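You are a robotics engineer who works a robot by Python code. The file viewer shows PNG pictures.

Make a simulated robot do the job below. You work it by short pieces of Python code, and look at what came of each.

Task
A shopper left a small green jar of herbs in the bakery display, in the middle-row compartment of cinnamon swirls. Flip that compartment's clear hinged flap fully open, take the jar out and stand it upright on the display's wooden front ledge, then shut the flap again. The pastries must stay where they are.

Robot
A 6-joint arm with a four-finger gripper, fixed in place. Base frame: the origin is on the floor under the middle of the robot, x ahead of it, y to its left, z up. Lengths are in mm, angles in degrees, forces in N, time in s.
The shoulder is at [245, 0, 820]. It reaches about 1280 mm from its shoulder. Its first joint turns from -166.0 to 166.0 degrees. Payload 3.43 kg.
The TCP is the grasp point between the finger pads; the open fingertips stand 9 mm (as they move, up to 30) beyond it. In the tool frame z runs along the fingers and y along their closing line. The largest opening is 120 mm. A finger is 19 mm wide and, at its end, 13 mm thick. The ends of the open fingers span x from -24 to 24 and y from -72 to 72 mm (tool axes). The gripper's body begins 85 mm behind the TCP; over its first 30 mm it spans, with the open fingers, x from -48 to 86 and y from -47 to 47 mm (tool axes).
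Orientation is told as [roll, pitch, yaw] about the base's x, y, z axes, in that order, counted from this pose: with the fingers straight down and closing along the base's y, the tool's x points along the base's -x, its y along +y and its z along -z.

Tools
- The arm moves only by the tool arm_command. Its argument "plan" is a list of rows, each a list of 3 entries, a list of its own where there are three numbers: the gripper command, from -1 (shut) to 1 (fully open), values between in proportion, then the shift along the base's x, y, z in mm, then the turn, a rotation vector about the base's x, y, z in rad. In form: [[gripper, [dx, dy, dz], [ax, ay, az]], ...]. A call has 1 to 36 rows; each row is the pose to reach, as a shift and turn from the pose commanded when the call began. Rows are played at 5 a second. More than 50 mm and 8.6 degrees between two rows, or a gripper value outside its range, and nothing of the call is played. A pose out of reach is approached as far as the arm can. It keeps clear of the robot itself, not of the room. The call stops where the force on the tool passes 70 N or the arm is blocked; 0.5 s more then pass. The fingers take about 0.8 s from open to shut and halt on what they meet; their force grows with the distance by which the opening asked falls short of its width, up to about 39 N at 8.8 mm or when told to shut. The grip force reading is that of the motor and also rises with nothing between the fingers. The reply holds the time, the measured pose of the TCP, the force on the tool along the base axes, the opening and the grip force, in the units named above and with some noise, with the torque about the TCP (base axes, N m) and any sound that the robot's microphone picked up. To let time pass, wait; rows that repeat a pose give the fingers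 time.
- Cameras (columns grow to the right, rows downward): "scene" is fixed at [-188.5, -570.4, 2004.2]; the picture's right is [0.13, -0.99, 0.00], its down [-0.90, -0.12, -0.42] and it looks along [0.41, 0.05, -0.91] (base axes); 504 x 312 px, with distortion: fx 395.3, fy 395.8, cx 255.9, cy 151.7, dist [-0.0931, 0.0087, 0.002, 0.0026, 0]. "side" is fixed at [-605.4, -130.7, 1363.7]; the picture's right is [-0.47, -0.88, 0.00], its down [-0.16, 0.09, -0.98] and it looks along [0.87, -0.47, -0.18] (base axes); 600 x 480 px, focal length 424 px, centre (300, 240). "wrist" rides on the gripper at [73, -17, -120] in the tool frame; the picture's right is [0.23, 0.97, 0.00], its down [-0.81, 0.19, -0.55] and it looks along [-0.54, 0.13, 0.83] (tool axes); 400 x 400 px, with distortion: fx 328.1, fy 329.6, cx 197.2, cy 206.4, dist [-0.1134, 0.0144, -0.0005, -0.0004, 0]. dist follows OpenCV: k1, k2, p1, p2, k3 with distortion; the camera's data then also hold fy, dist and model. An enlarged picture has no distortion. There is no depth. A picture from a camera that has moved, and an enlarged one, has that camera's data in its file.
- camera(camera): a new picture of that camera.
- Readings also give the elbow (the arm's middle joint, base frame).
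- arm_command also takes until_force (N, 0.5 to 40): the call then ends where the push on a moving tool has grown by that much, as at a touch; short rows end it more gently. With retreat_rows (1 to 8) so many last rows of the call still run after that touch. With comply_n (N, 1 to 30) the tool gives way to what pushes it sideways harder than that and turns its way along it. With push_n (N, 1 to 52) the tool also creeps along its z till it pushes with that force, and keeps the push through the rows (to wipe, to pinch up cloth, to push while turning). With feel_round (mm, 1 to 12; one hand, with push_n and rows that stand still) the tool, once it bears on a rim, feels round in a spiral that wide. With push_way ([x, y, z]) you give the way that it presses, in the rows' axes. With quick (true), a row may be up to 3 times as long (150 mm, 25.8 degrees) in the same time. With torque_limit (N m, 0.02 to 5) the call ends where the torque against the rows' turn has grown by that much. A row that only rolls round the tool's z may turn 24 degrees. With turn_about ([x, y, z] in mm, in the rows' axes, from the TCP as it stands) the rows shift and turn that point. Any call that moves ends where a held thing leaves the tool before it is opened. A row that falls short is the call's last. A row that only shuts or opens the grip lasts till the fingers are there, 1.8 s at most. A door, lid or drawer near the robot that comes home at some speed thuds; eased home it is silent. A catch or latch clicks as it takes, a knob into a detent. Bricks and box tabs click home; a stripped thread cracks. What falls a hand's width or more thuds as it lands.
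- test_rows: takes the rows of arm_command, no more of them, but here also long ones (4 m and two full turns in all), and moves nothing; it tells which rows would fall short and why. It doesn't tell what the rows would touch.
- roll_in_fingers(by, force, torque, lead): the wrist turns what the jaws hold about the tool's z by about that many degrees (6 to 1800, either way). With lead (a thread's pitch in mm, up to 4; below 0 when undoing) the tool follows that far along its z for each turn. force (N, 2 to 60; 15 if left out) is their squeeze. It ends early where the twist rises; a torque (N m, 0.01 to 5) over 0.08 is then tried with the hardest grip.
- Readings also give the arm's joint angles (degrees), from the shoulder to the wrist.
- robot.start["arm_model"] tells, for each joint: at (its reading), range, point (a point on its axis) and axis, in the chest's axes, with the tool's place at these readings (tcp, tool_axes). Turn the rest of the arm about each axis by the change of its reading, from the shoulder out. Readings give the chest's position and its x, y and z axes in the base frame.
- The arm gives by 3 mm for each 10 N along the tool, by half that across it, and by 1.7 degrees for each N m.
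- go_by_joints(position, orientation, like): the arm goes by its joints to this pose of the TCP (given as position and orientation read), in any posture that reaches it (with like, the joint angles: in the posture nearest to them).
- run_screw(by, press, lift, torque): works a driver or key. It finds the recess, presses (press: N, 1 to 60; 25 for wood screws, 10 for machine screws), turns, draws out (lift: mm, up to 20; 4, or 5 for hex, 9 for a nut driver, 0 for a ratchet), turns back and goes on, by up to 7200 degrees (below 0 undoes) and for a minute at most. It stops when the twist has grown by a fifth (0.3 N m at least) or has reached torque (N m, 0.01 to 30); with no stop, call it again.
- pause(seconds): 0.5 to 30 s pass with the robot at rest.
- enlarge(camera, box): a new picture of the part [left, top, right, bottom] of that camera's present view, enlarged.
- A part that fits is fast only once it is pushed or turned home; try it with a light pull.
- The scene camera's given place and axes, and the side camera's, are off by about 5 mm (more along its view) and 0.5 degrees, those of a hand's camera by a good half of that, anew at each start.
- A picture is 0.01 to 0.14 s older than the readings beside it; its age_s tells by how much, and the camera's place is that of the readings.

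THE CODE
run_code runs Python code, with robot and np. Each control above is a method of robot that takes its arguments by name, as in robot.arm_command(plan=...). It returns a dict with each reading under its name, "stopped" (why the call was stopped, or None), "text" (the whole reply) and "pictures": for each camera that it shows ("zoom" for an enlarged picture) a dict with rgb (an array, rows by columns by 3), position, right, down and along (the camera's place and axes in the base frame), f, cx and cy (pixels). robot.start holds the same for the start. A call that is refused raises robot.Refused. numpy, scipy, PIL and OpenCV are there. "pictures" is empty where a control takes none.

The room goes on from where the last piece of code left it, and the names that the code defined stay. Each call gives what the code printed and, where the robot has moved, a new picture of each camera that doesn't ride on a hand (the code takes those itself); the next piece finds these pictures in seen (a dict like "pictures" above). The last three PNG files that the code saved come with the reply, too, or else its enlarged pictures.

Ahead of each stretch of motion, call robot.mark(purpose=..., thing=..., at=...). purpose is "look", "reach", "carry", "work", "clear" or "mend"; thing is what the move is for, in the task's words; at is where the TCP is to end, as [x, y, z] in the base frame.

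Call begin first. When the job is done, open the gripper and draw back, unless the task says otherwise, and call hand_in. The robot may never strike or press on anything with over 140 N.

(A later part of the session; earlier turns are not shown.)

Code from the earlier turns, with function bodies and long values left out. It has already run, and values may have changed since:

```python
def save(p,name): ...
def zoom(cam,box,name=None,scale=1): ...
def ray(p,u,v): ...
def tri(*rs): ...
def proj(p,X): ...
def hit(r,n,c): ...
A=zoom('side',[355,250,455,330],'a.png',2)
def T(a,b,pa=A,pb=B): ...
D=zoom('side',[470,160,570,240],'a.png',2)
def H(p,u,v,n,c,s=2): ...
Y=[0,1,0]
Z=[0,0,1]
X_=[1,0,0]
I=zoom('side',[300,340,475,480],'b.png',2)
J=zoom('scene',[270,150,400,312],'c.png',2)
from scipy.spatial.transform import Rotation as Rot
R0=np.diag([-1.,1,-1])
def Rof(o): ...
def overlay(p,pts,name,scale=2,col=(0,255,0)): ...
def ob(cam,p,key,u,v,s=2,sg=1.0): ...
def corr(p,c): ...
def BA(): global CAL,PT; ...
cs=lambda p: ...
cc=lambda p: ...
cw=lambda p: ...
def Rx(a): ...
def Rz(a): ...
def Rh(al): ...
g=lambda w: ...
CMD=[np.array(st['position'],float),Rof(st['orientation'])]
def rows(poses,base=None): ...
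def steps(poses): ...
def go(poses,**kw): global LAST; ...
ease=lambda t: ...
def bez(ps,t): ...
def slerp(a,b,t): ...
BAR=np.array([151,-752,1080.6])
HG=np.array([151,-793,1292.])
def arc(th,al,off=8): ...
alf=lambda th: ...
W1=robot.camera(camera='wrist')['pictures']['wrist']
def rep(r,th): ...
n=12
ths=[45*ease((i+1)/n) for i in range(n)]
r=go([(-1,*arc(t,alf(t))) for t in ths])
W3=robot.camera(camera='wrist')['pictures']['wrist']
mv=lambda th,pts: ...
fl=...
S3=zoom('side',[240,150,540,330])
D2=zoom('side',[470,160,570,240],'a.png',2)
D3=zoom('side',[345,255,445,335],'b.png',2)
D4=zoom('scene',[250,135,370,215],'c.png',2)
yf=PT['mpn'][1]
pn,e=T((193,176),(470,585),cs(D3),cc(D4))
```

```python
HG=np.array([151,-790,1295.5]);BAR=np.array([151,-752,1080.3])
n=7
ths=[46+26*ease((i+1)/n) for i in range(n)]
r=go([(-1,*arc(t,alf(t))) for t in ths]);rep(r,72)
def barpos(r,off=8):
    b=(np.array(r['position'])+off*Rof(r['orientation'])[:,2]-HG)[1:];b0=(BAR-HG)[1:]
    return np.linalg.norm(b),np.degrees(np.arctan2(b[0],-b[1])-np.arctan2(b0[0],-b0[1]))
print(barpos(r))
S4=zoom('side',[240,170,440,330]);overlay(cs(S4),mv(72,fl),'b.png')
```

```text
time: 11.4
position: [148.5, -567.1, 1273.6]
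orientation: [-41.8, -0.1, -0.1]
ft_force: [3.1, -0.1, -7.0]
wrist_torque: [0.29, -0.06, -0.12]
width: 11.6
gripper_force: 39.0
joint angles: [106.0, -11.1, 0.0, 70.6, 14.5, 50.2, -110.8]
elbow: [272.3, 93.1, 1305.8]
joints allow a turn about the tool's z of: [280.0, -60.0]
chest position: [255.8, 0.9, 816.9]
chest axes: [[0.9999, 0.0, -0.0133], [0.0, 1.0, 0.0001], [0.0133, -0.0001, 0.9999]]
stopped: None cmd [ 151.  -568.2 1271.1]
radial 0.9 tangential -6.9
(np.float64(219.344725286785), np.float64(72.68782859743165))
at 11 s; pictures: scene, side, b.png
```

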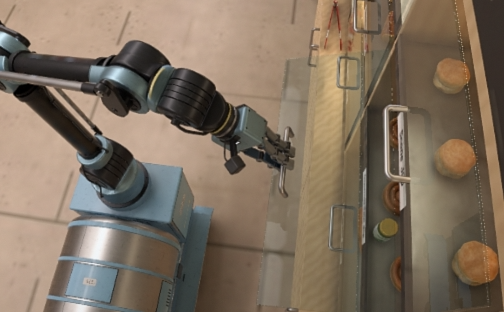

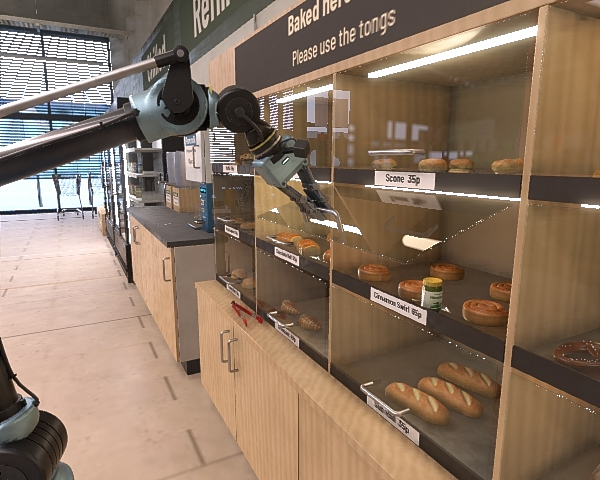

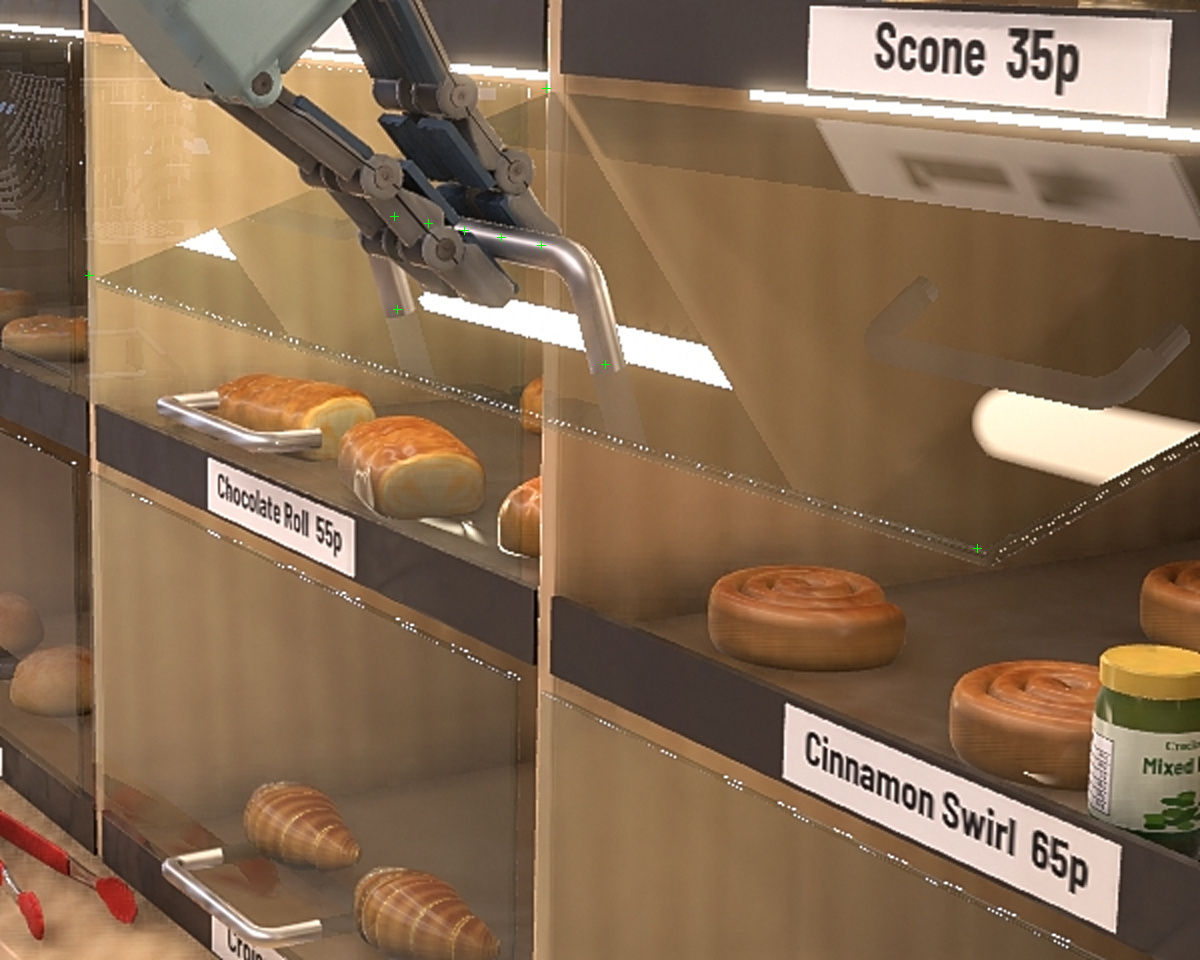

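```python
alf=lambda th: 25+th*35/110 if th<=72 else 25+72*35/110+(th-72)*0.2
ths=list(range(74,121,2))
r=go([(-1,*arc(t,alf(t))) for t in ths],until_force=10)
rad,th=barpos(r);print(rad,th);rep(r,th)
S5=zoom('side',[230,80,540,260]);overlay(cs(S5),mv(th,fl),'b.png')
```

```text
time: 16.6
position: [148.9, -576.7, 1378.5]
orientation: [-36.3, 0.0, -0.4]
ft_force: [0.1, 4.2, -9.4]
wrist_torque: [0.21, -0.02, -0.05]
width: 11.6
gripper_force: 39.4
joint angles: [105.1, -1.1, 0.0, 54.3, 11.4, 55.3, -108.1]
elbow: [249.1, 11.2, 1315.0]
joints allow a turn about the tool's z of: [270.0, -60.0]
chest position: [255.7, 0.9, 816.9]
chest axes: [[0.9999, 0.0, -0.0132], [0.0, 1.0, 0.0], [0.0132, 0.0, 0.9999]]
stopped in row 15: the force on the tool changed by as much as was asked; the commanded pose now lies on the row's line, as far along as the tool got
stopped: stopped in row 15: the force on the tool changed by as much as was asked; the commanded pose now lies on the row's line, as far along as the tool got cmd [ 151.  -618.3 1442.8]
222.16940115059472 100.14140159586545
radial 0.7 tangential -10.3
at 17 s; pictures: scene, side, b.png
```

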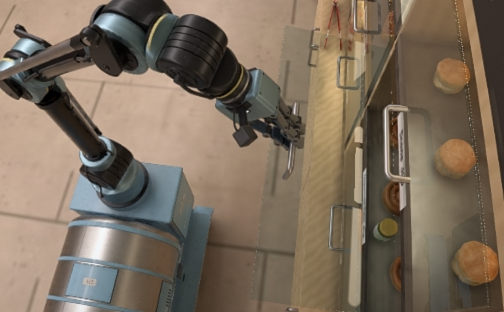

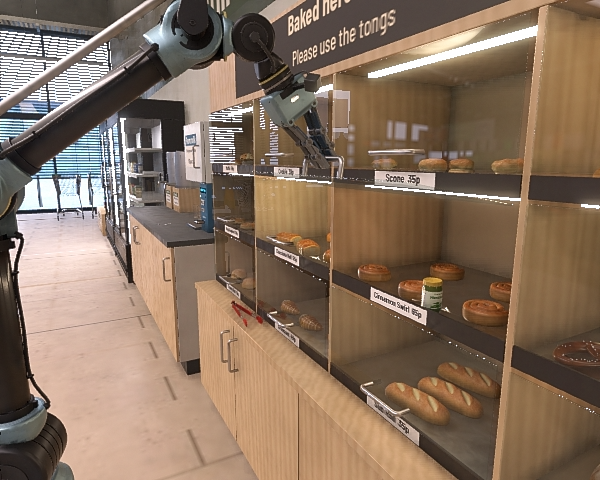

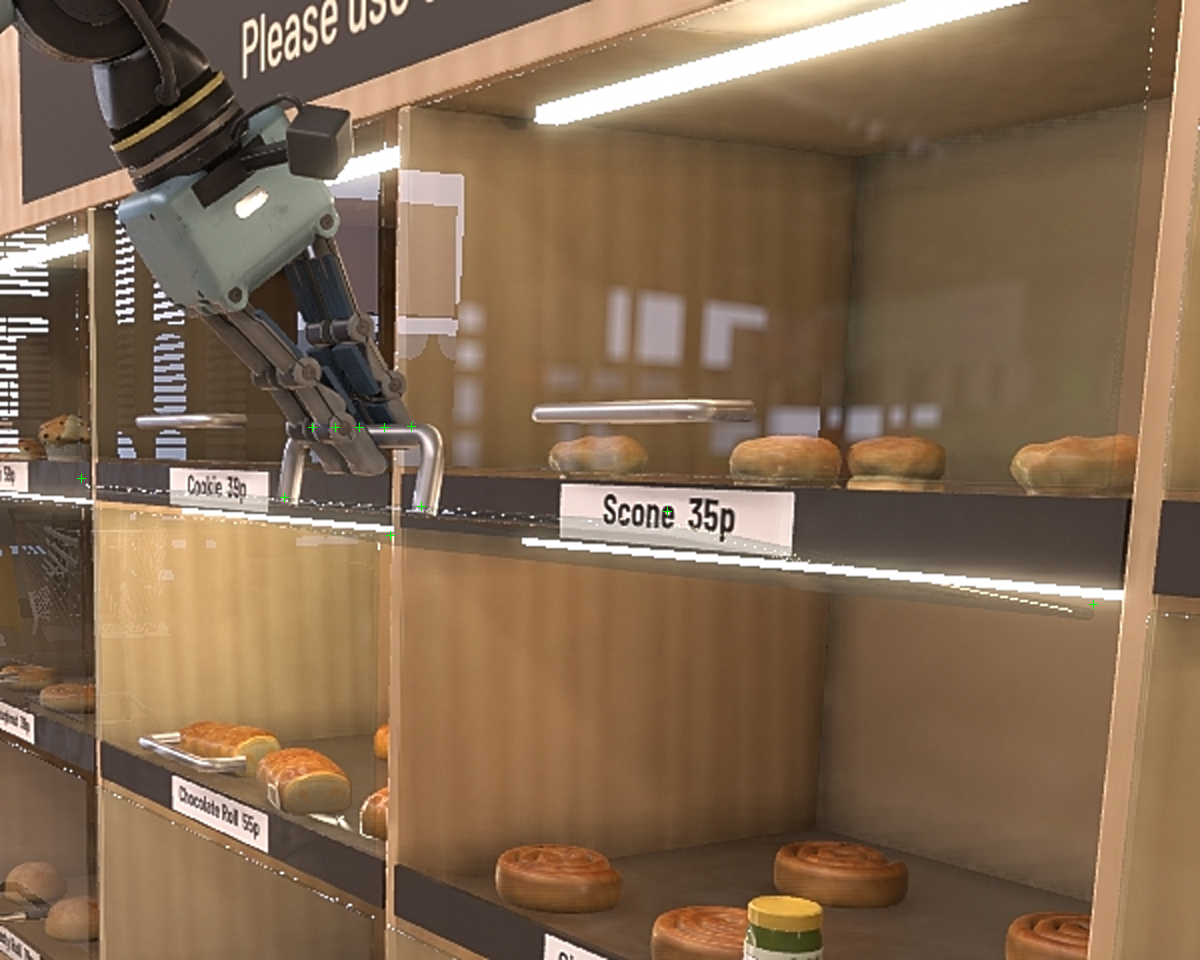

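```python
E1=zoom('side',[275,115,375,195],'a.png',2)
E2=zoom('scene',[235,95,365,185],'b.png',2)
E3=zoom('side',[365,150,465,230],'c.png',2)
```

```text
at 17 s; pictures: a.png, b.png, c.png
```

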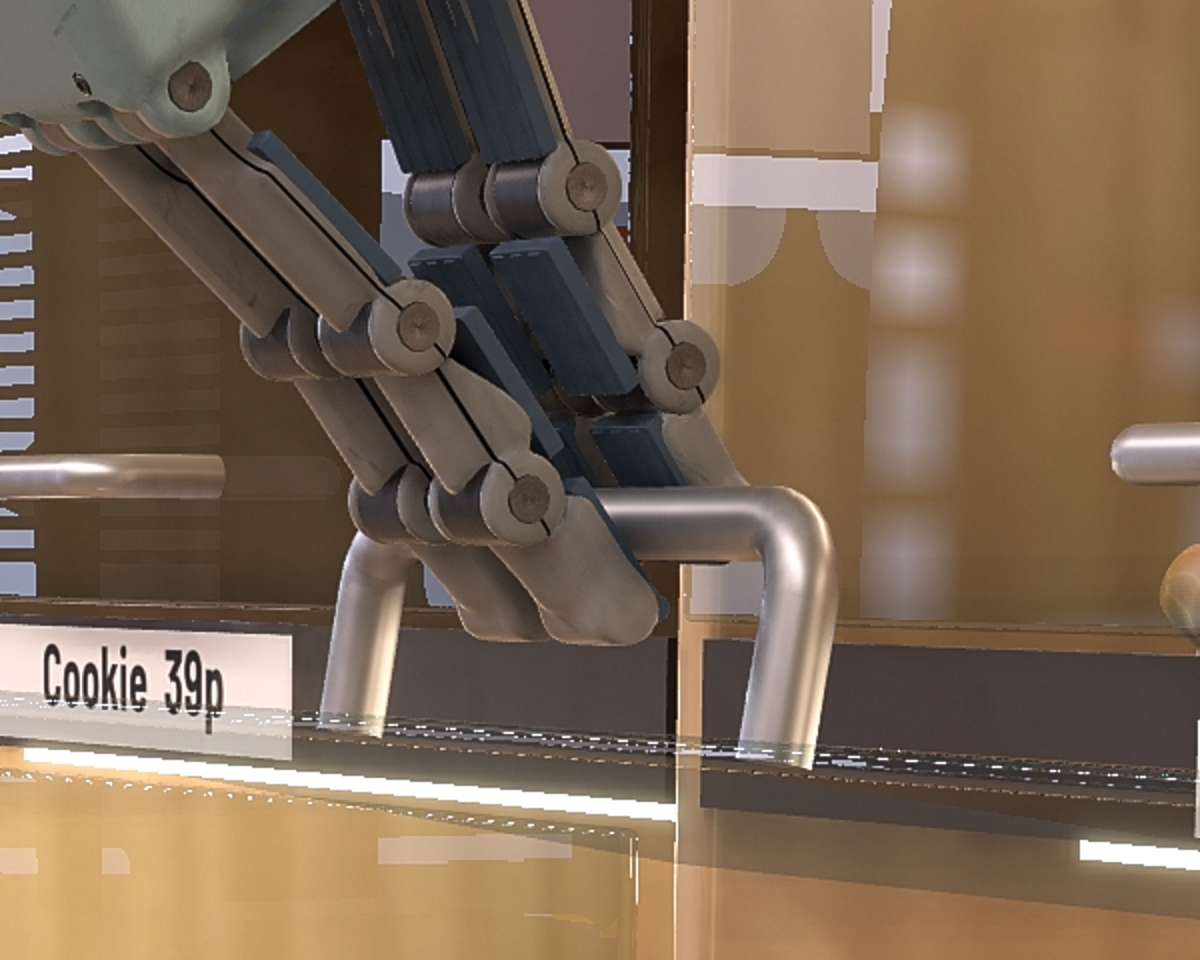

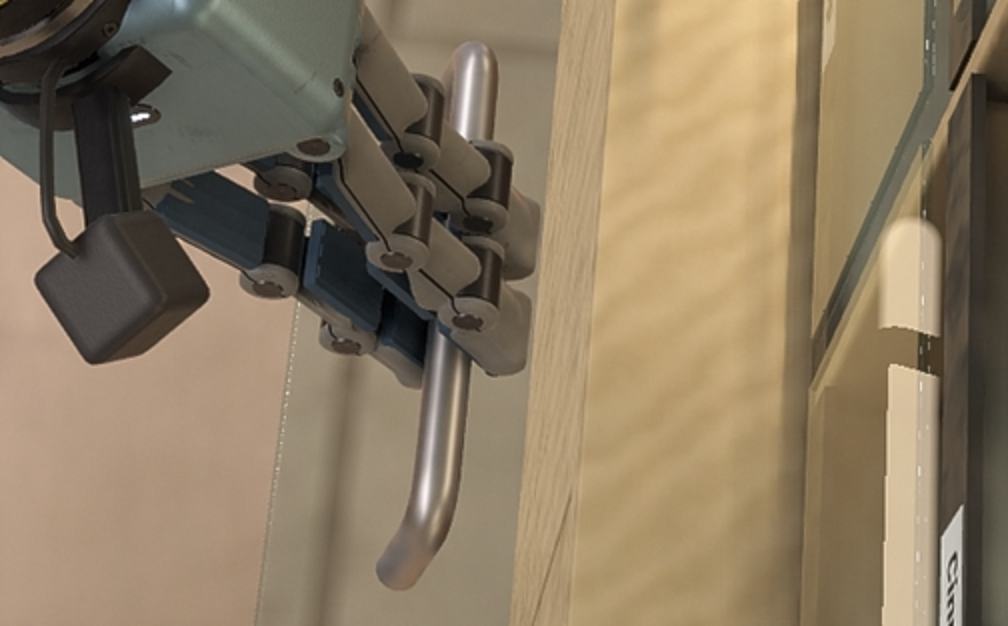

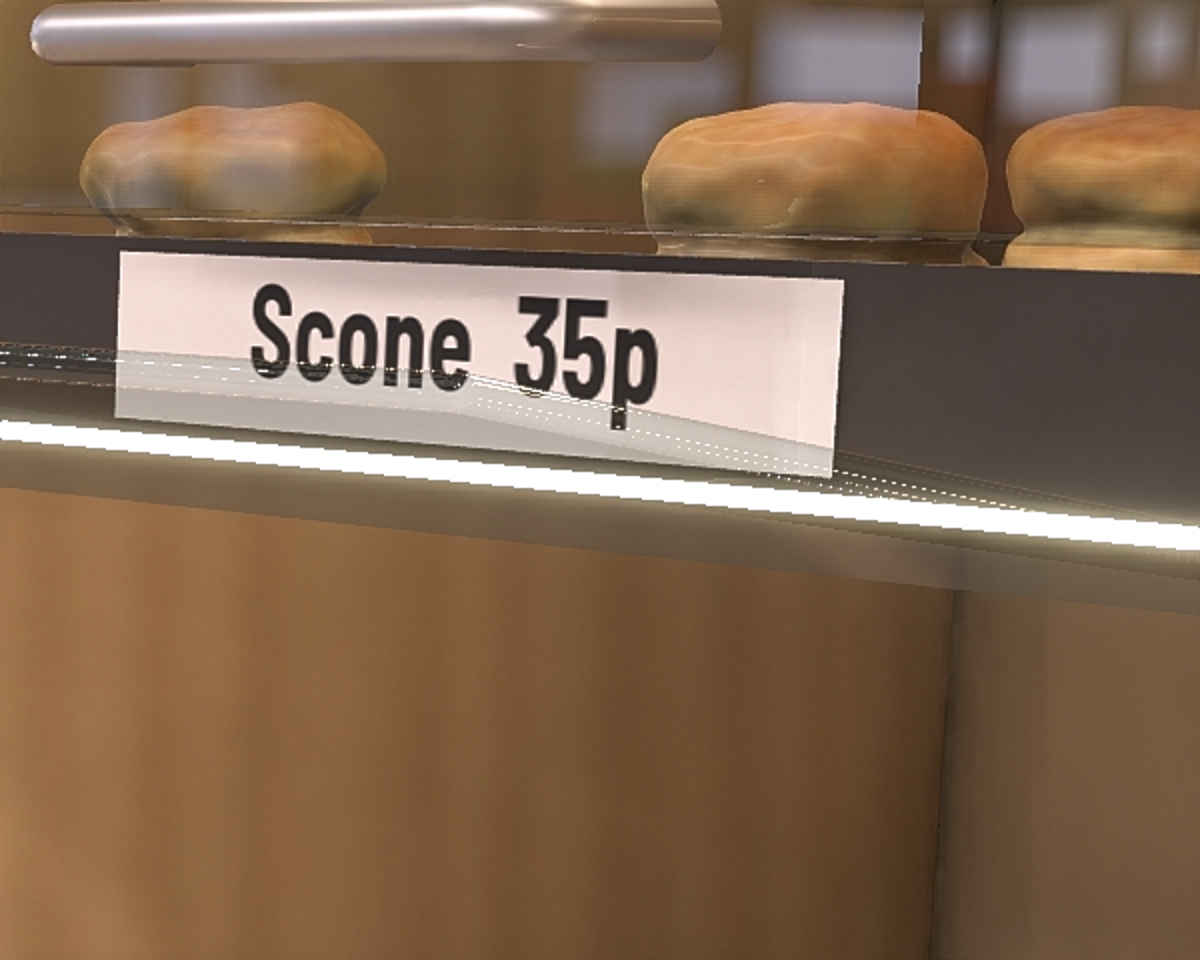

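```python
pn,e=T((776,764),(398,570),cs(E1),cc(E2));print(pn,e)
b=pn-HG;print(np.degrees(np.arctan2(b[1],-b[2])),np.hypot(b[1],b[2]))
c=H(cs(E3),465,375,X_,-138);print(c);b=c-HG;print(np.degrees(np.arctan2(b[1],-b[2])),np.hypot(b[1],b[2]))
bz=H(cs(E1),690,523,Y,-583);bb=H(cc(E2),443,420,Z,bz[2]);print(bz,bb)
print(Rof(r['orientation']).T@(np.array([149,bb[1],bz[2]])-r['position']))
```

```text
[  79.6 -581.1 1328.5] [0.1 0.1]
98.9768518634947 211.49044895692097
[-138.  -546.2 1334.1]
98.99676131419054 246.83678818198874
[ 109.5 -583.  1366.1] [ 106.9 -587.8 1366.1]
[-0.17748955 -1.60405987 16.56428355]
at 17 s; pictures: none, as the robot has not moved
```

```python
OPEN_P=CMD[0].copy();OPEN_R=CMD[1].copy()
robot.mark(purpose='clear',thing='clear hinged flap',at=[float(a) for a in OPEN_P-60*OPEN_R[:,2]])
r=go([(g(27),CMD[0],CMD[1])])
E1b=zoom('side',[275,115,375,195],'a.png',2)
```

```text
time: 17.6
position: [146.9, -576.9, 1378.4]
orientation: [-36.5, 0.0, -0.4]
ft_force: [-0.4, 0.4, 0.5]
mean force: [0.42, 0.59, -3.06]
wrist_torque: [-0.01, 0.02, 0.01]
width: 27.2
gripper_force: 0.0
joint angles: [105.2, -1.2, 0.0, 54.2, 11.4, 55.2, -108.1]
elbow: [249.4, 11.9, 1319.6]
joints allow a turn about the tool's z of: [270.0, -60.0]
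chest position: [255.7, 0.9, 817.0]
chest axes: [[0.9999, 0.0, -0.0132], [0.0, 1.0, 0.0], [0.0132, 0.0, 0.9999]]
stopped: None cmd [ 148.9 -576.7 1378.5]
at 18 s; pictures: scene, side, a.png
```

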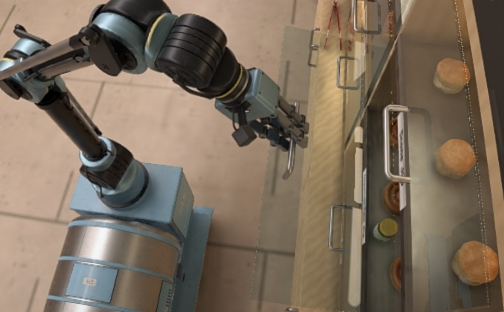

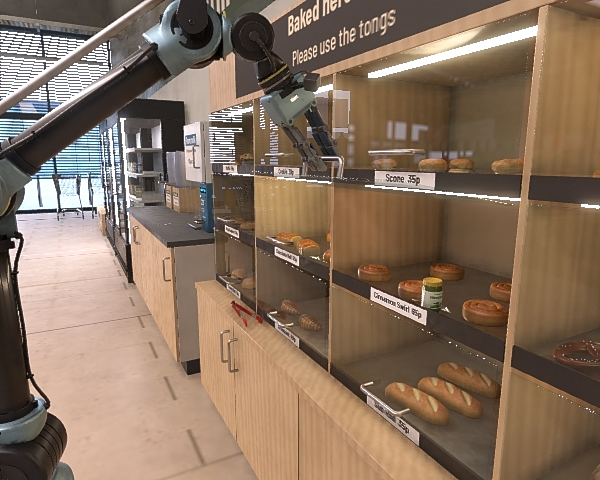

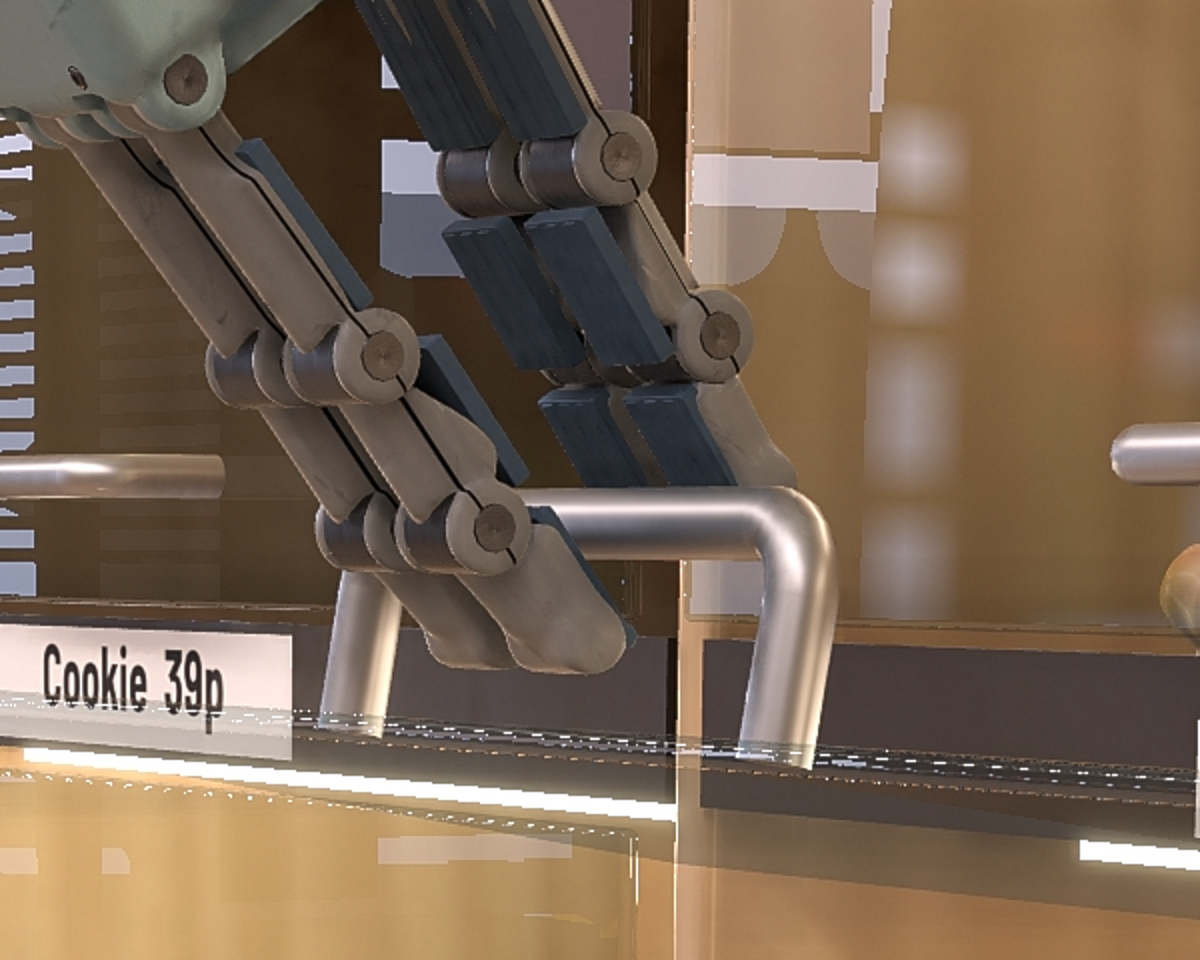

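```python
JA=zoom('side',[395,255,495,335]);JB=zoom('scene',[345,195,430,250])
def circ(c,rr,z,n=16): return [[c[0]+rr*np.cos(a),c[1]+rr*np.sin(a),z] for a in np.linspace(0,2*np.pi,n,endpoint=False)]
JC=PT['lid'][:2]
pts=circ(JC,21,1096)+circ(JC,22.5,1070)+circ(JC,22.5,1016)+[[x,y,1040.5] for x in range(0,200,25) for y in(-798,-808)]
overlay(cs(JA),pts,'a.png');overlay(cc(JB),pts,'b.png')
overlay(cw(W3),pts,'c.png',3)
print('swirl near',tri(ray(cs(A),740/2,410/2),ray(cw(W3),245/2,152/2),ray(cw(W1),483/3,298/3)))
print('other',H(cs(S3),975,745,Z,1048))
```

```text
swirl near (array([ 175.53991449, -884.51968835, 1053.53527977]), [0.3614152003139934, 2.111332205375134, 2.017323585332826])
other [  -6.1 -910.8 1048. ]
at 18 s; pictures: a.png, b.png, c.png
```

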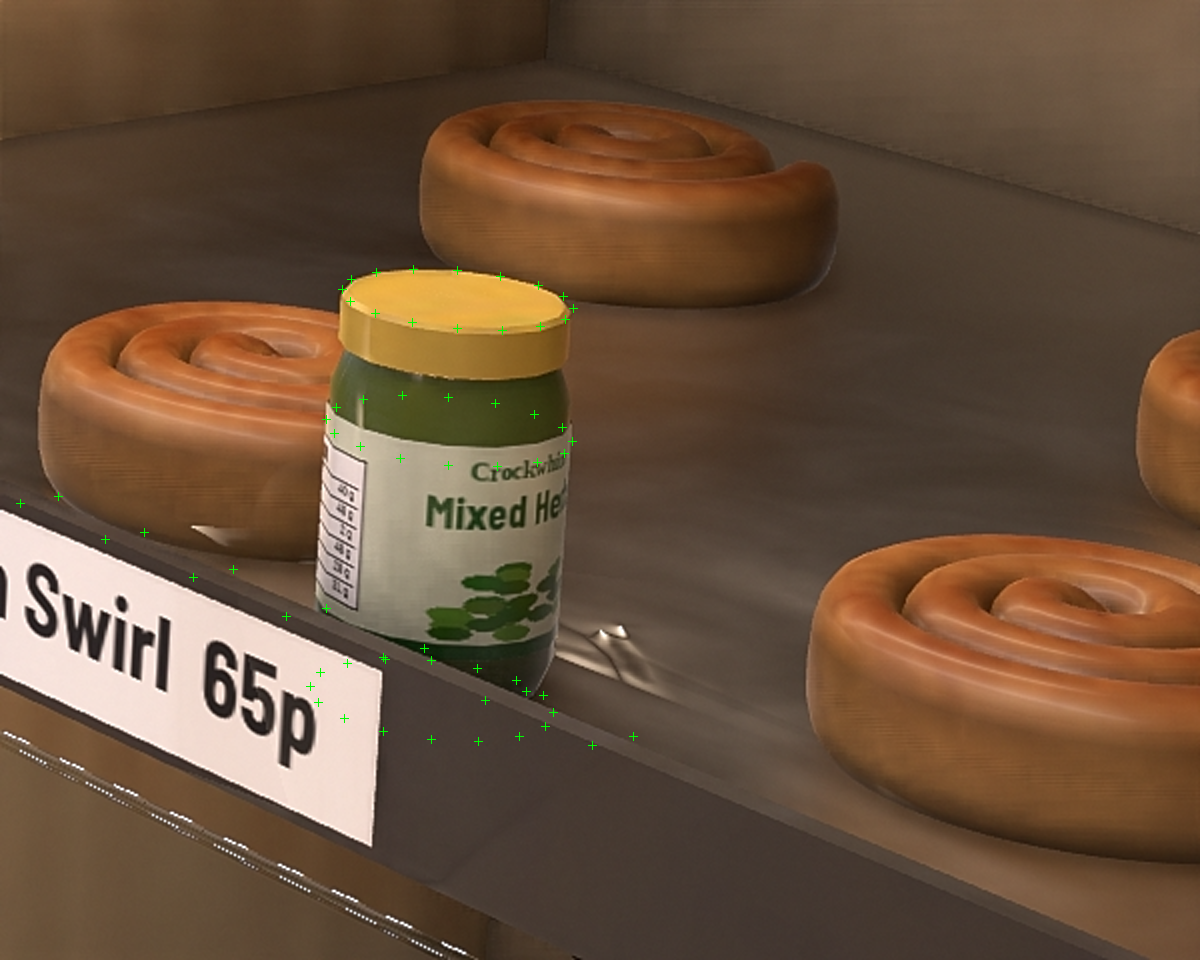

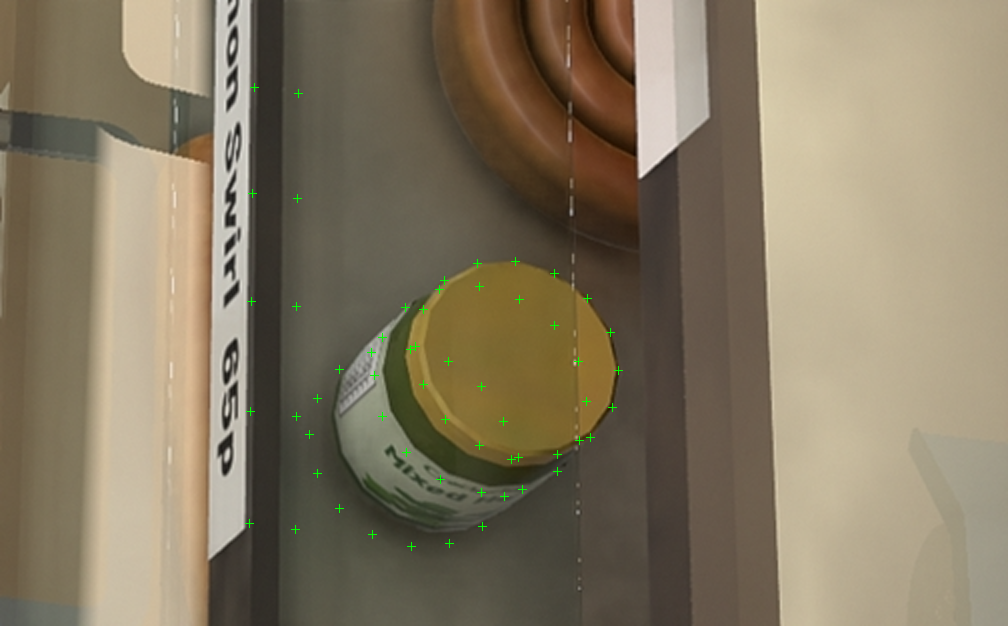

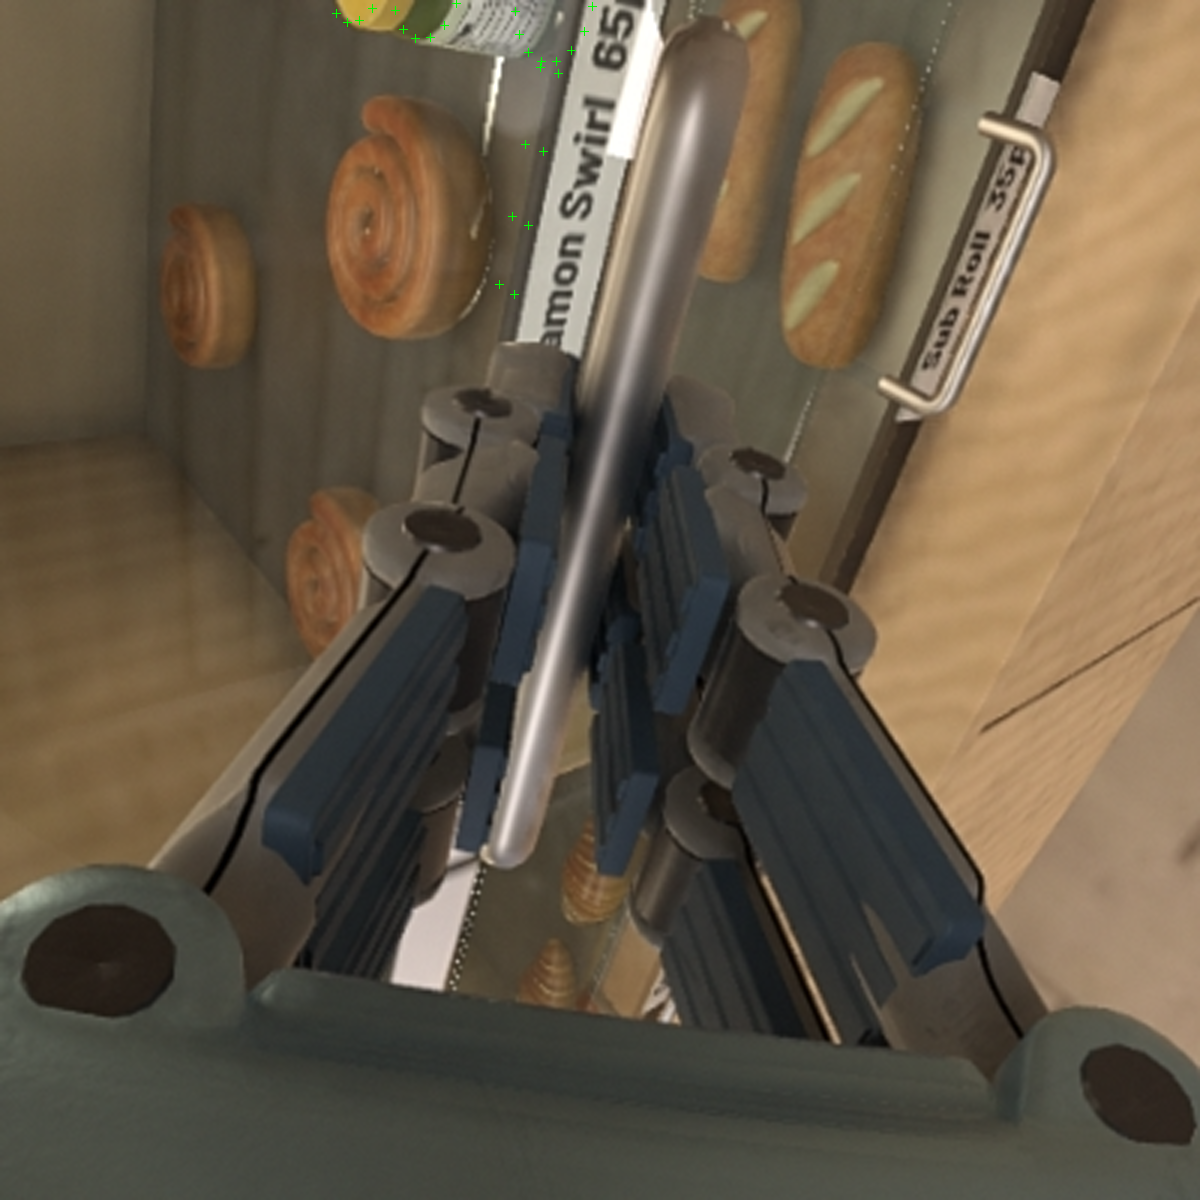

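```python
print('floor line',H(cs(JA),0,138,X_,441),H(cs(JA),547,60,X_,441))
print('swirl edge',[H(cc(JB),u,v,Z,1032) for u,v in[(440,60),(490,160),(560,220),(630,247)]])
print('ledge front',H(cs(I),0,318,Z,701),H(cs(I),665,960,Z,701),H(cc(J),412,0,Z,701),H(cc(J),367,626,Z,701),'back',H(cs(I),207,232,Y,-798),H(cs(I),1085,960,Y,-798))
def Rt(psi,al,roll): return Rz(-psi)@Rh(al)@Rz(roll)
def ik(p,r):
    W=np.array(p)-243*r[:,2]-[245,0,820];rho=np.hypot(W[0],W[1])
    j1=-np.degrees(np.arctan2(W[1],W[0]))+np.degrees(15/rho)
    a,b=rho-100,W[2];d=np.hypot(a,b)
    j2=np.degrees(np.arctan2(a,b)-np.arccos(np.clip((500**2+d*d-441**2)/(1000*d),-1,1)))
    j4=np.degrees(np.arctan2(a-500*np.sin(np.radians(j2)),b-500*np.cos(np.radians(j2))))
    M=Rz(j1)@r;z=M[:,2];j6=np.degrees(np.arccos(z[0]));j5=np.degrees(np.arctan2(z[1],-z[2]))
    N=Rx(j5)@Rot.from_euler('y',j6-90,degrees=True).as_matrix()@R0;Q=N.T@M
    return np.round([j1,j2,j4,j5,j6,np.degrees(np.arctan2(Q[1,0],Q[0,0]))],0)
print(ik(r['position'],Rof(r['orientation'])))
from scipy.interpolate import CubicSpline,PchipInterpolator
def path(keys,n,e=ease):
    # keys: [width,x,y,z,psi,al,roll]; smooth curve through them, evenly paced by shift and turn
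    K=np.array(keys,float);dd=np.diff(K,axis=0)
    s=np.r_[0,np.cumsum(np.sqrt((np.linalg.norm(dd[:,1:4],axis=1)/50)**2+(np.linalg.norm(dd[:,4:],axis=1)/8.6)**2))]
    f=PchipInterpolator(s,K);out=[]
    for i in range(n):
        k=f(s[-1]*e((i+1)/n));out.append((g(k[0]),k[1:4],Rt(*k[4:])))
    return out
def trap(t,a=.18):
    v=1/(1-a)
    return v*t*t/(2*a) if t<a else (1-v*(1-t)**2/(2*a) if t>1-a else v*(t-a/2))
def clear_flap(ps):
    a=np.array([-790,1293.]);b=np.array([-545,1332.]);o=[]
    for gr,p,r_ in ps:
        w=(gr+1)*30+20
        L=[[x,y,z] for x in(-24,24) for y in(-w,w) for z in(30,0,-40)]+[[x,y,z] for x in(-48,48) for y in(-50,50) for z in(-85,-160)]+[[95,y,z] for y in(-38,5) for z in(-105,-150)]
        Q=[(p+r_@np.array(l),0) for l in L];W=p-243*r_[:,2];Q+=[(W,62),(W+[0,100,0],62),(W+[0,100,85],22)]
        d=[]
        for q,rr in Q:
            t=np.clip((q[1:]-a)@(b-a)/((b-a)@(b-a)),0,1);d.append(np.linalg.norm(q[1:]-a-t*(b-a))-rr)
        o.append(round(min(d)))
    return o
RJ=Rt(20,20,-90);GJ=np.array([78,-840.3,1065])-14*RJ[:,2];PJ=GJ-85*RJ[:,2]
z0=OPEN_R[:,2]
keys=[[27,*OPEN_P,.4,53.7,0],[27,*(OPEN_P-32*z0),.4,53.7,0],[32,148,-500,1402,6,47,-12],[45,143,-462,1325,16,36,-38],[58,134,-505,1200,23,25,-68],[64,122,-640,1125,22,20,-88],[64,*PJ,20,20,-90]]
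ps=path(keys,24,trap);print(steps(ps),clear_flap(ps+[(0,GJ,RJ),(0,GJ+[0,0,40],RJ)]))
for q in ps+[(0,GJ,RJ)]: print(np.round(q[1]),ik(q[1],q[2]))
print(robot.test_rows(plan=rows(ps+[(0,GJ,RJ)]))['text'])
```

```text
floor line [  441.  -1041.8  1022.1] [  441.  -1246.3  1022.1]
swirl edge [array([ 165. , -842.6, 1032. ]), array([ 142.4, -853.7, 1032. ]), array([ 130.1, -869.3, 1032. ]), array([ 125.8, -884.8, 1032. ])]
ledge front [ 419.7 -679.9  701. ] [  -7.4 -684.5  701. ] [ 446.8 -681.9  701. ] [-114.5 -683.8  701. ] back [ 439.5 -798.   702.8] [ -68.4 -798.   702.2]
[ 105.   -2.   55.   10.   55. -107.]
(np.float64(39.9), np.float64(5.9)) [11, 25, 28, 37, 54, 63, 53, 41, 36, 30, 30, 43, 60, 79, 85, 66, 53, 58, 62, 68, 71, 72, 73, 73, 77, 41]
[ 149. -574. 1384.] [ 104.   -2.   54.   10.   55. -107.]
[ 149. -564. 1399.] [ 105.   -2.   51.   10.   55. -108.]
[ 149. -549. 1404.] [ 105.   -3.   51.   11.   55. -108.]
[ 149. -526. 1404.] [ 106.   -7.   51.   10.   52. -111.]
[ 148. -503. 1402.] [ 106.  -11.   52.    9.   48. -115.]
[ 147. -490. 1397.] [ 106.  -15.   53.    8.   45. -117.]
[ 146. -478. 1382.] [ 105.  -18.   55.    5.   43. -120.]
[ 145. -468. 1360.] [ 105.  -22.   58.    2.   40. -121.]
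[ 144. -463. 1337.] [ 104.  -24.   62.   -2.   37. -122.]
[ 142. -462. 1316.] [ 103.  -27.   65.   -6.   35. -123.]
[ 141. -466. 1293.] [ 101.  -28.   68.  -11.   33. -123.]
[ 139. -473. 1267.] [ 100.  -29.   73.  -17.   32. -122.]
[ 138. -483. 1241.] [  99.  -29.   77.  -23.   31. -122.]
[ 136. -495. 1217.] [  98.  -29.   81.  -28.   30. -123.]
[ 134. -508. 1196.] [  98.  -28.   85.  -30.   29. -126.]
[ 131. -530. 1176.] [  97.  -26.   90.  -32.   28. -129.]
[ 129. -560. 1158.] [  97.  -22.   95.  -34.   26. -133.]
[ 126. -596. 1142.] [  97.  -17.   99.  -35.   25. -137.]
[ 123. -633. 1127.] [  97.  -12.  103.  -36.   25. -139.]
[ 119. -671. 1116.] [  97.   -7.  105.  -34.   25. -142.]
[ 115. -705. 1108.] [  97.   -3.  107.  -33.   24. -144.]
[ 112. -731. 1102.] [  98.    0.  108.  -32.   24. -146.]
[ 110. -747. 1100.] [  98.    2.  108.  -31.   23. -147.]
[ 110. -753. 1099.] [  98.    3.  108.  -30.   23. -147.]
[  82. -828. 1070.] [  99.   12.  111.  -27.   23. -151.]
every row is in reach
at 18 s; pictures: scene, side
```

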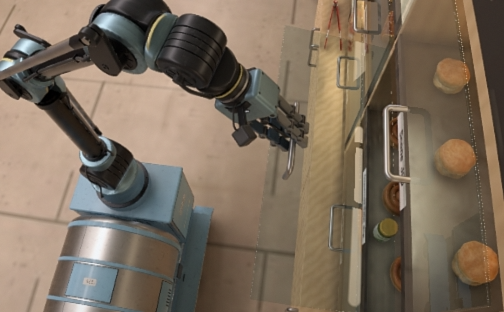

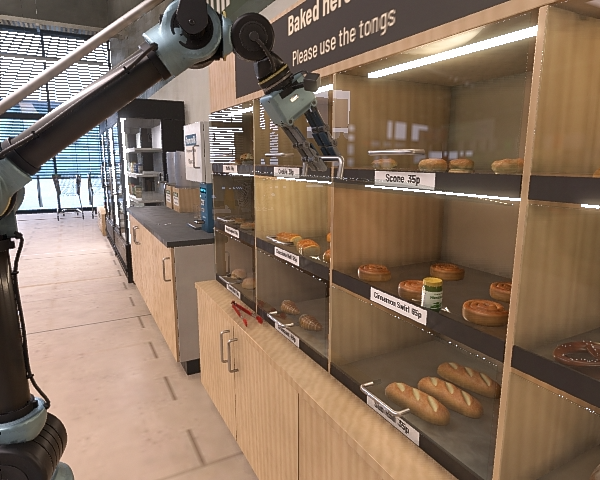

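```python
keys=[[27,*OPEN_P,.4,53.7,0],[27,*(OPEN_P-40*z0),.4,53.7,0],[32,148,-495,1408,6,47,-12],[45,143,-455,1325,16,36,-38],[58,134,-500,1200,22,25,-68],[64,122,-640,1125,21,20,-88],[64,*PJ,20,20,-90]]
ps=path(keys,23,trap);print(steps(ps),min(clear_flap(ps)[2:]))
robot.mark(purpose='reach',thing='small green jar of herbs',at=[float(a) for a in GJ])
r=go(ps)
W4=robot.camera(camera='wrist')['pictures']['wrist']
pts=circ(JC,21,1096)+circ(JC,22,1022)+[[x,y,1040.5] for x in range(0,200,25) for y in(-798,-804)]
overlay(cw(W4),pts,'a.png',3)
```

```text
(np.float64(42.9), np.float64(6.3)) 35
time: 22.6
position: [108.6, -755.3, 1098.2]
orientation: [0.7, 69.9, 71.1]
ft_force: [0.1, -0.8, 0.8]
wrist_torque: [-0.01, 0.0, -0.01]
width: 63.1
gripper_force: 0.1
joint angles: [97.9, 2.7, 0.0, 107.4, -28.2, 23.3, -149.2]
elbow: [243.4, -21.8, 1317.9]
joints allow a turn about the tool's z of: [320.0, -20.0]
chest position: [255.7, 0.9, 817.0]
chest axes: [[0.9999, 0.0, -0.0132], [0.0, 1.0, 0.0001], [0.0132, -0.0001, 0.9999]]
stopped: None cmd [ 109.8 -752.9 1098.9]
at 23 s; pictures: scene, side, a.png
```

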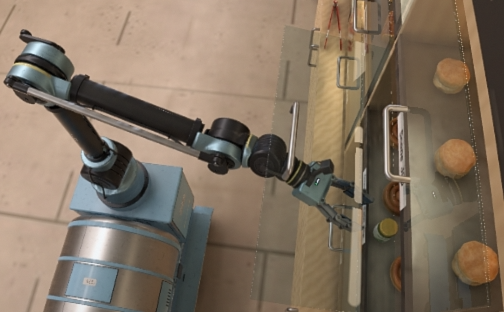

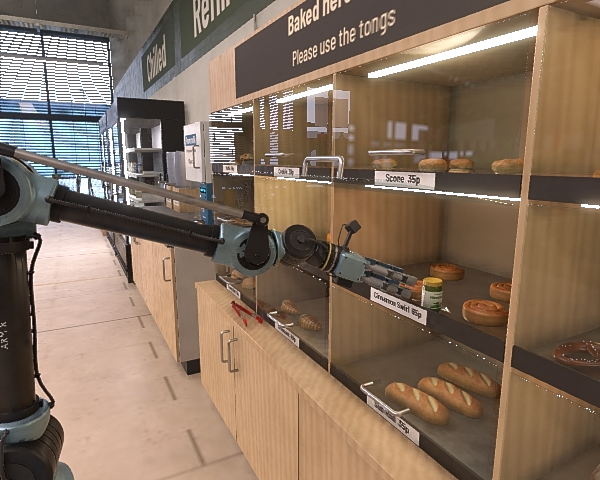

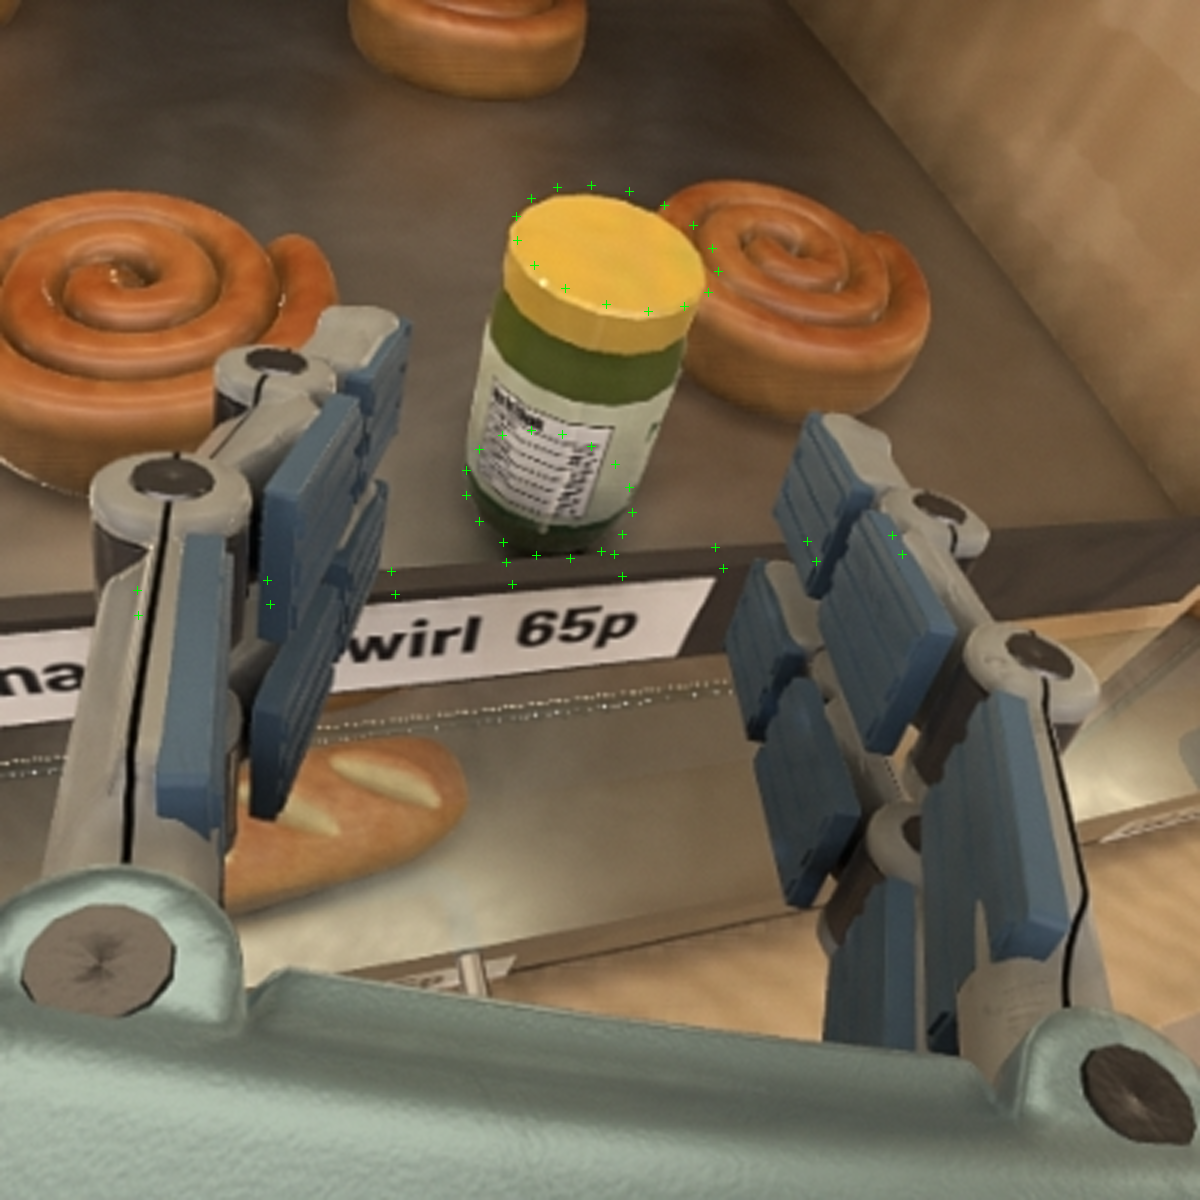

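```python
print(H(cw(W4),608,256,Z,1095.5,3),'tail',H(cw(W4),337,300,Z,1043,3))
JC=np.array([79.3,-839.6])
GJ=np.array([80.5,-839,1065.5])-14*RJ[:,2]
n=5;p0=CMD[0].copy()
r=go([(g(64),p0+(GJ-p0)*ease((i+1)/n),RJ) for i in range(n)]+[(g(35),GJ,RJ)])
GRASP=r
W5=robot.camera(camera='wrist')['pictures']['wrist'];overlay(cw(W5),circ(JC,21,1096),'a.png',2)
JA2=zoom('side',[380,255,480,335]);overlay(cs(JA2),circ(JC,21,1096),'b.png')
```

```text
[  81.  -836.1 1095.5] tail [ 126.9 -889.4 1043. ]
time: 25.1
position: [83.6, -827.0, 1070.7]
orientation: [1.4, 69.6, 71.6]
ft_force: [0.1, 0.3, 1.1]
wrist_torque: [-0.06, -0.05, 0.02]
width: 42.5
gripper_force: 30.8
joint angles: [99.2, 12.4, 0.0, 109.7, -25.6, 23.0, -152.2]
elbow: [229.3, -102.7, 1307.3]
joints allow a turn about the tool's z of: [320.0, -20.0]
chest position: [255.7, 0.9, 817.0]
chest axes: [[0.9999, 0.0, -0.0132], [0.0, 1.0, 0.0], [0.0132, 0.0, 0.9999]]
stopped: None cmd [  85.  -826.6 1070.3]
at 25 s; pictures: scene, side, a.png, b.png
```

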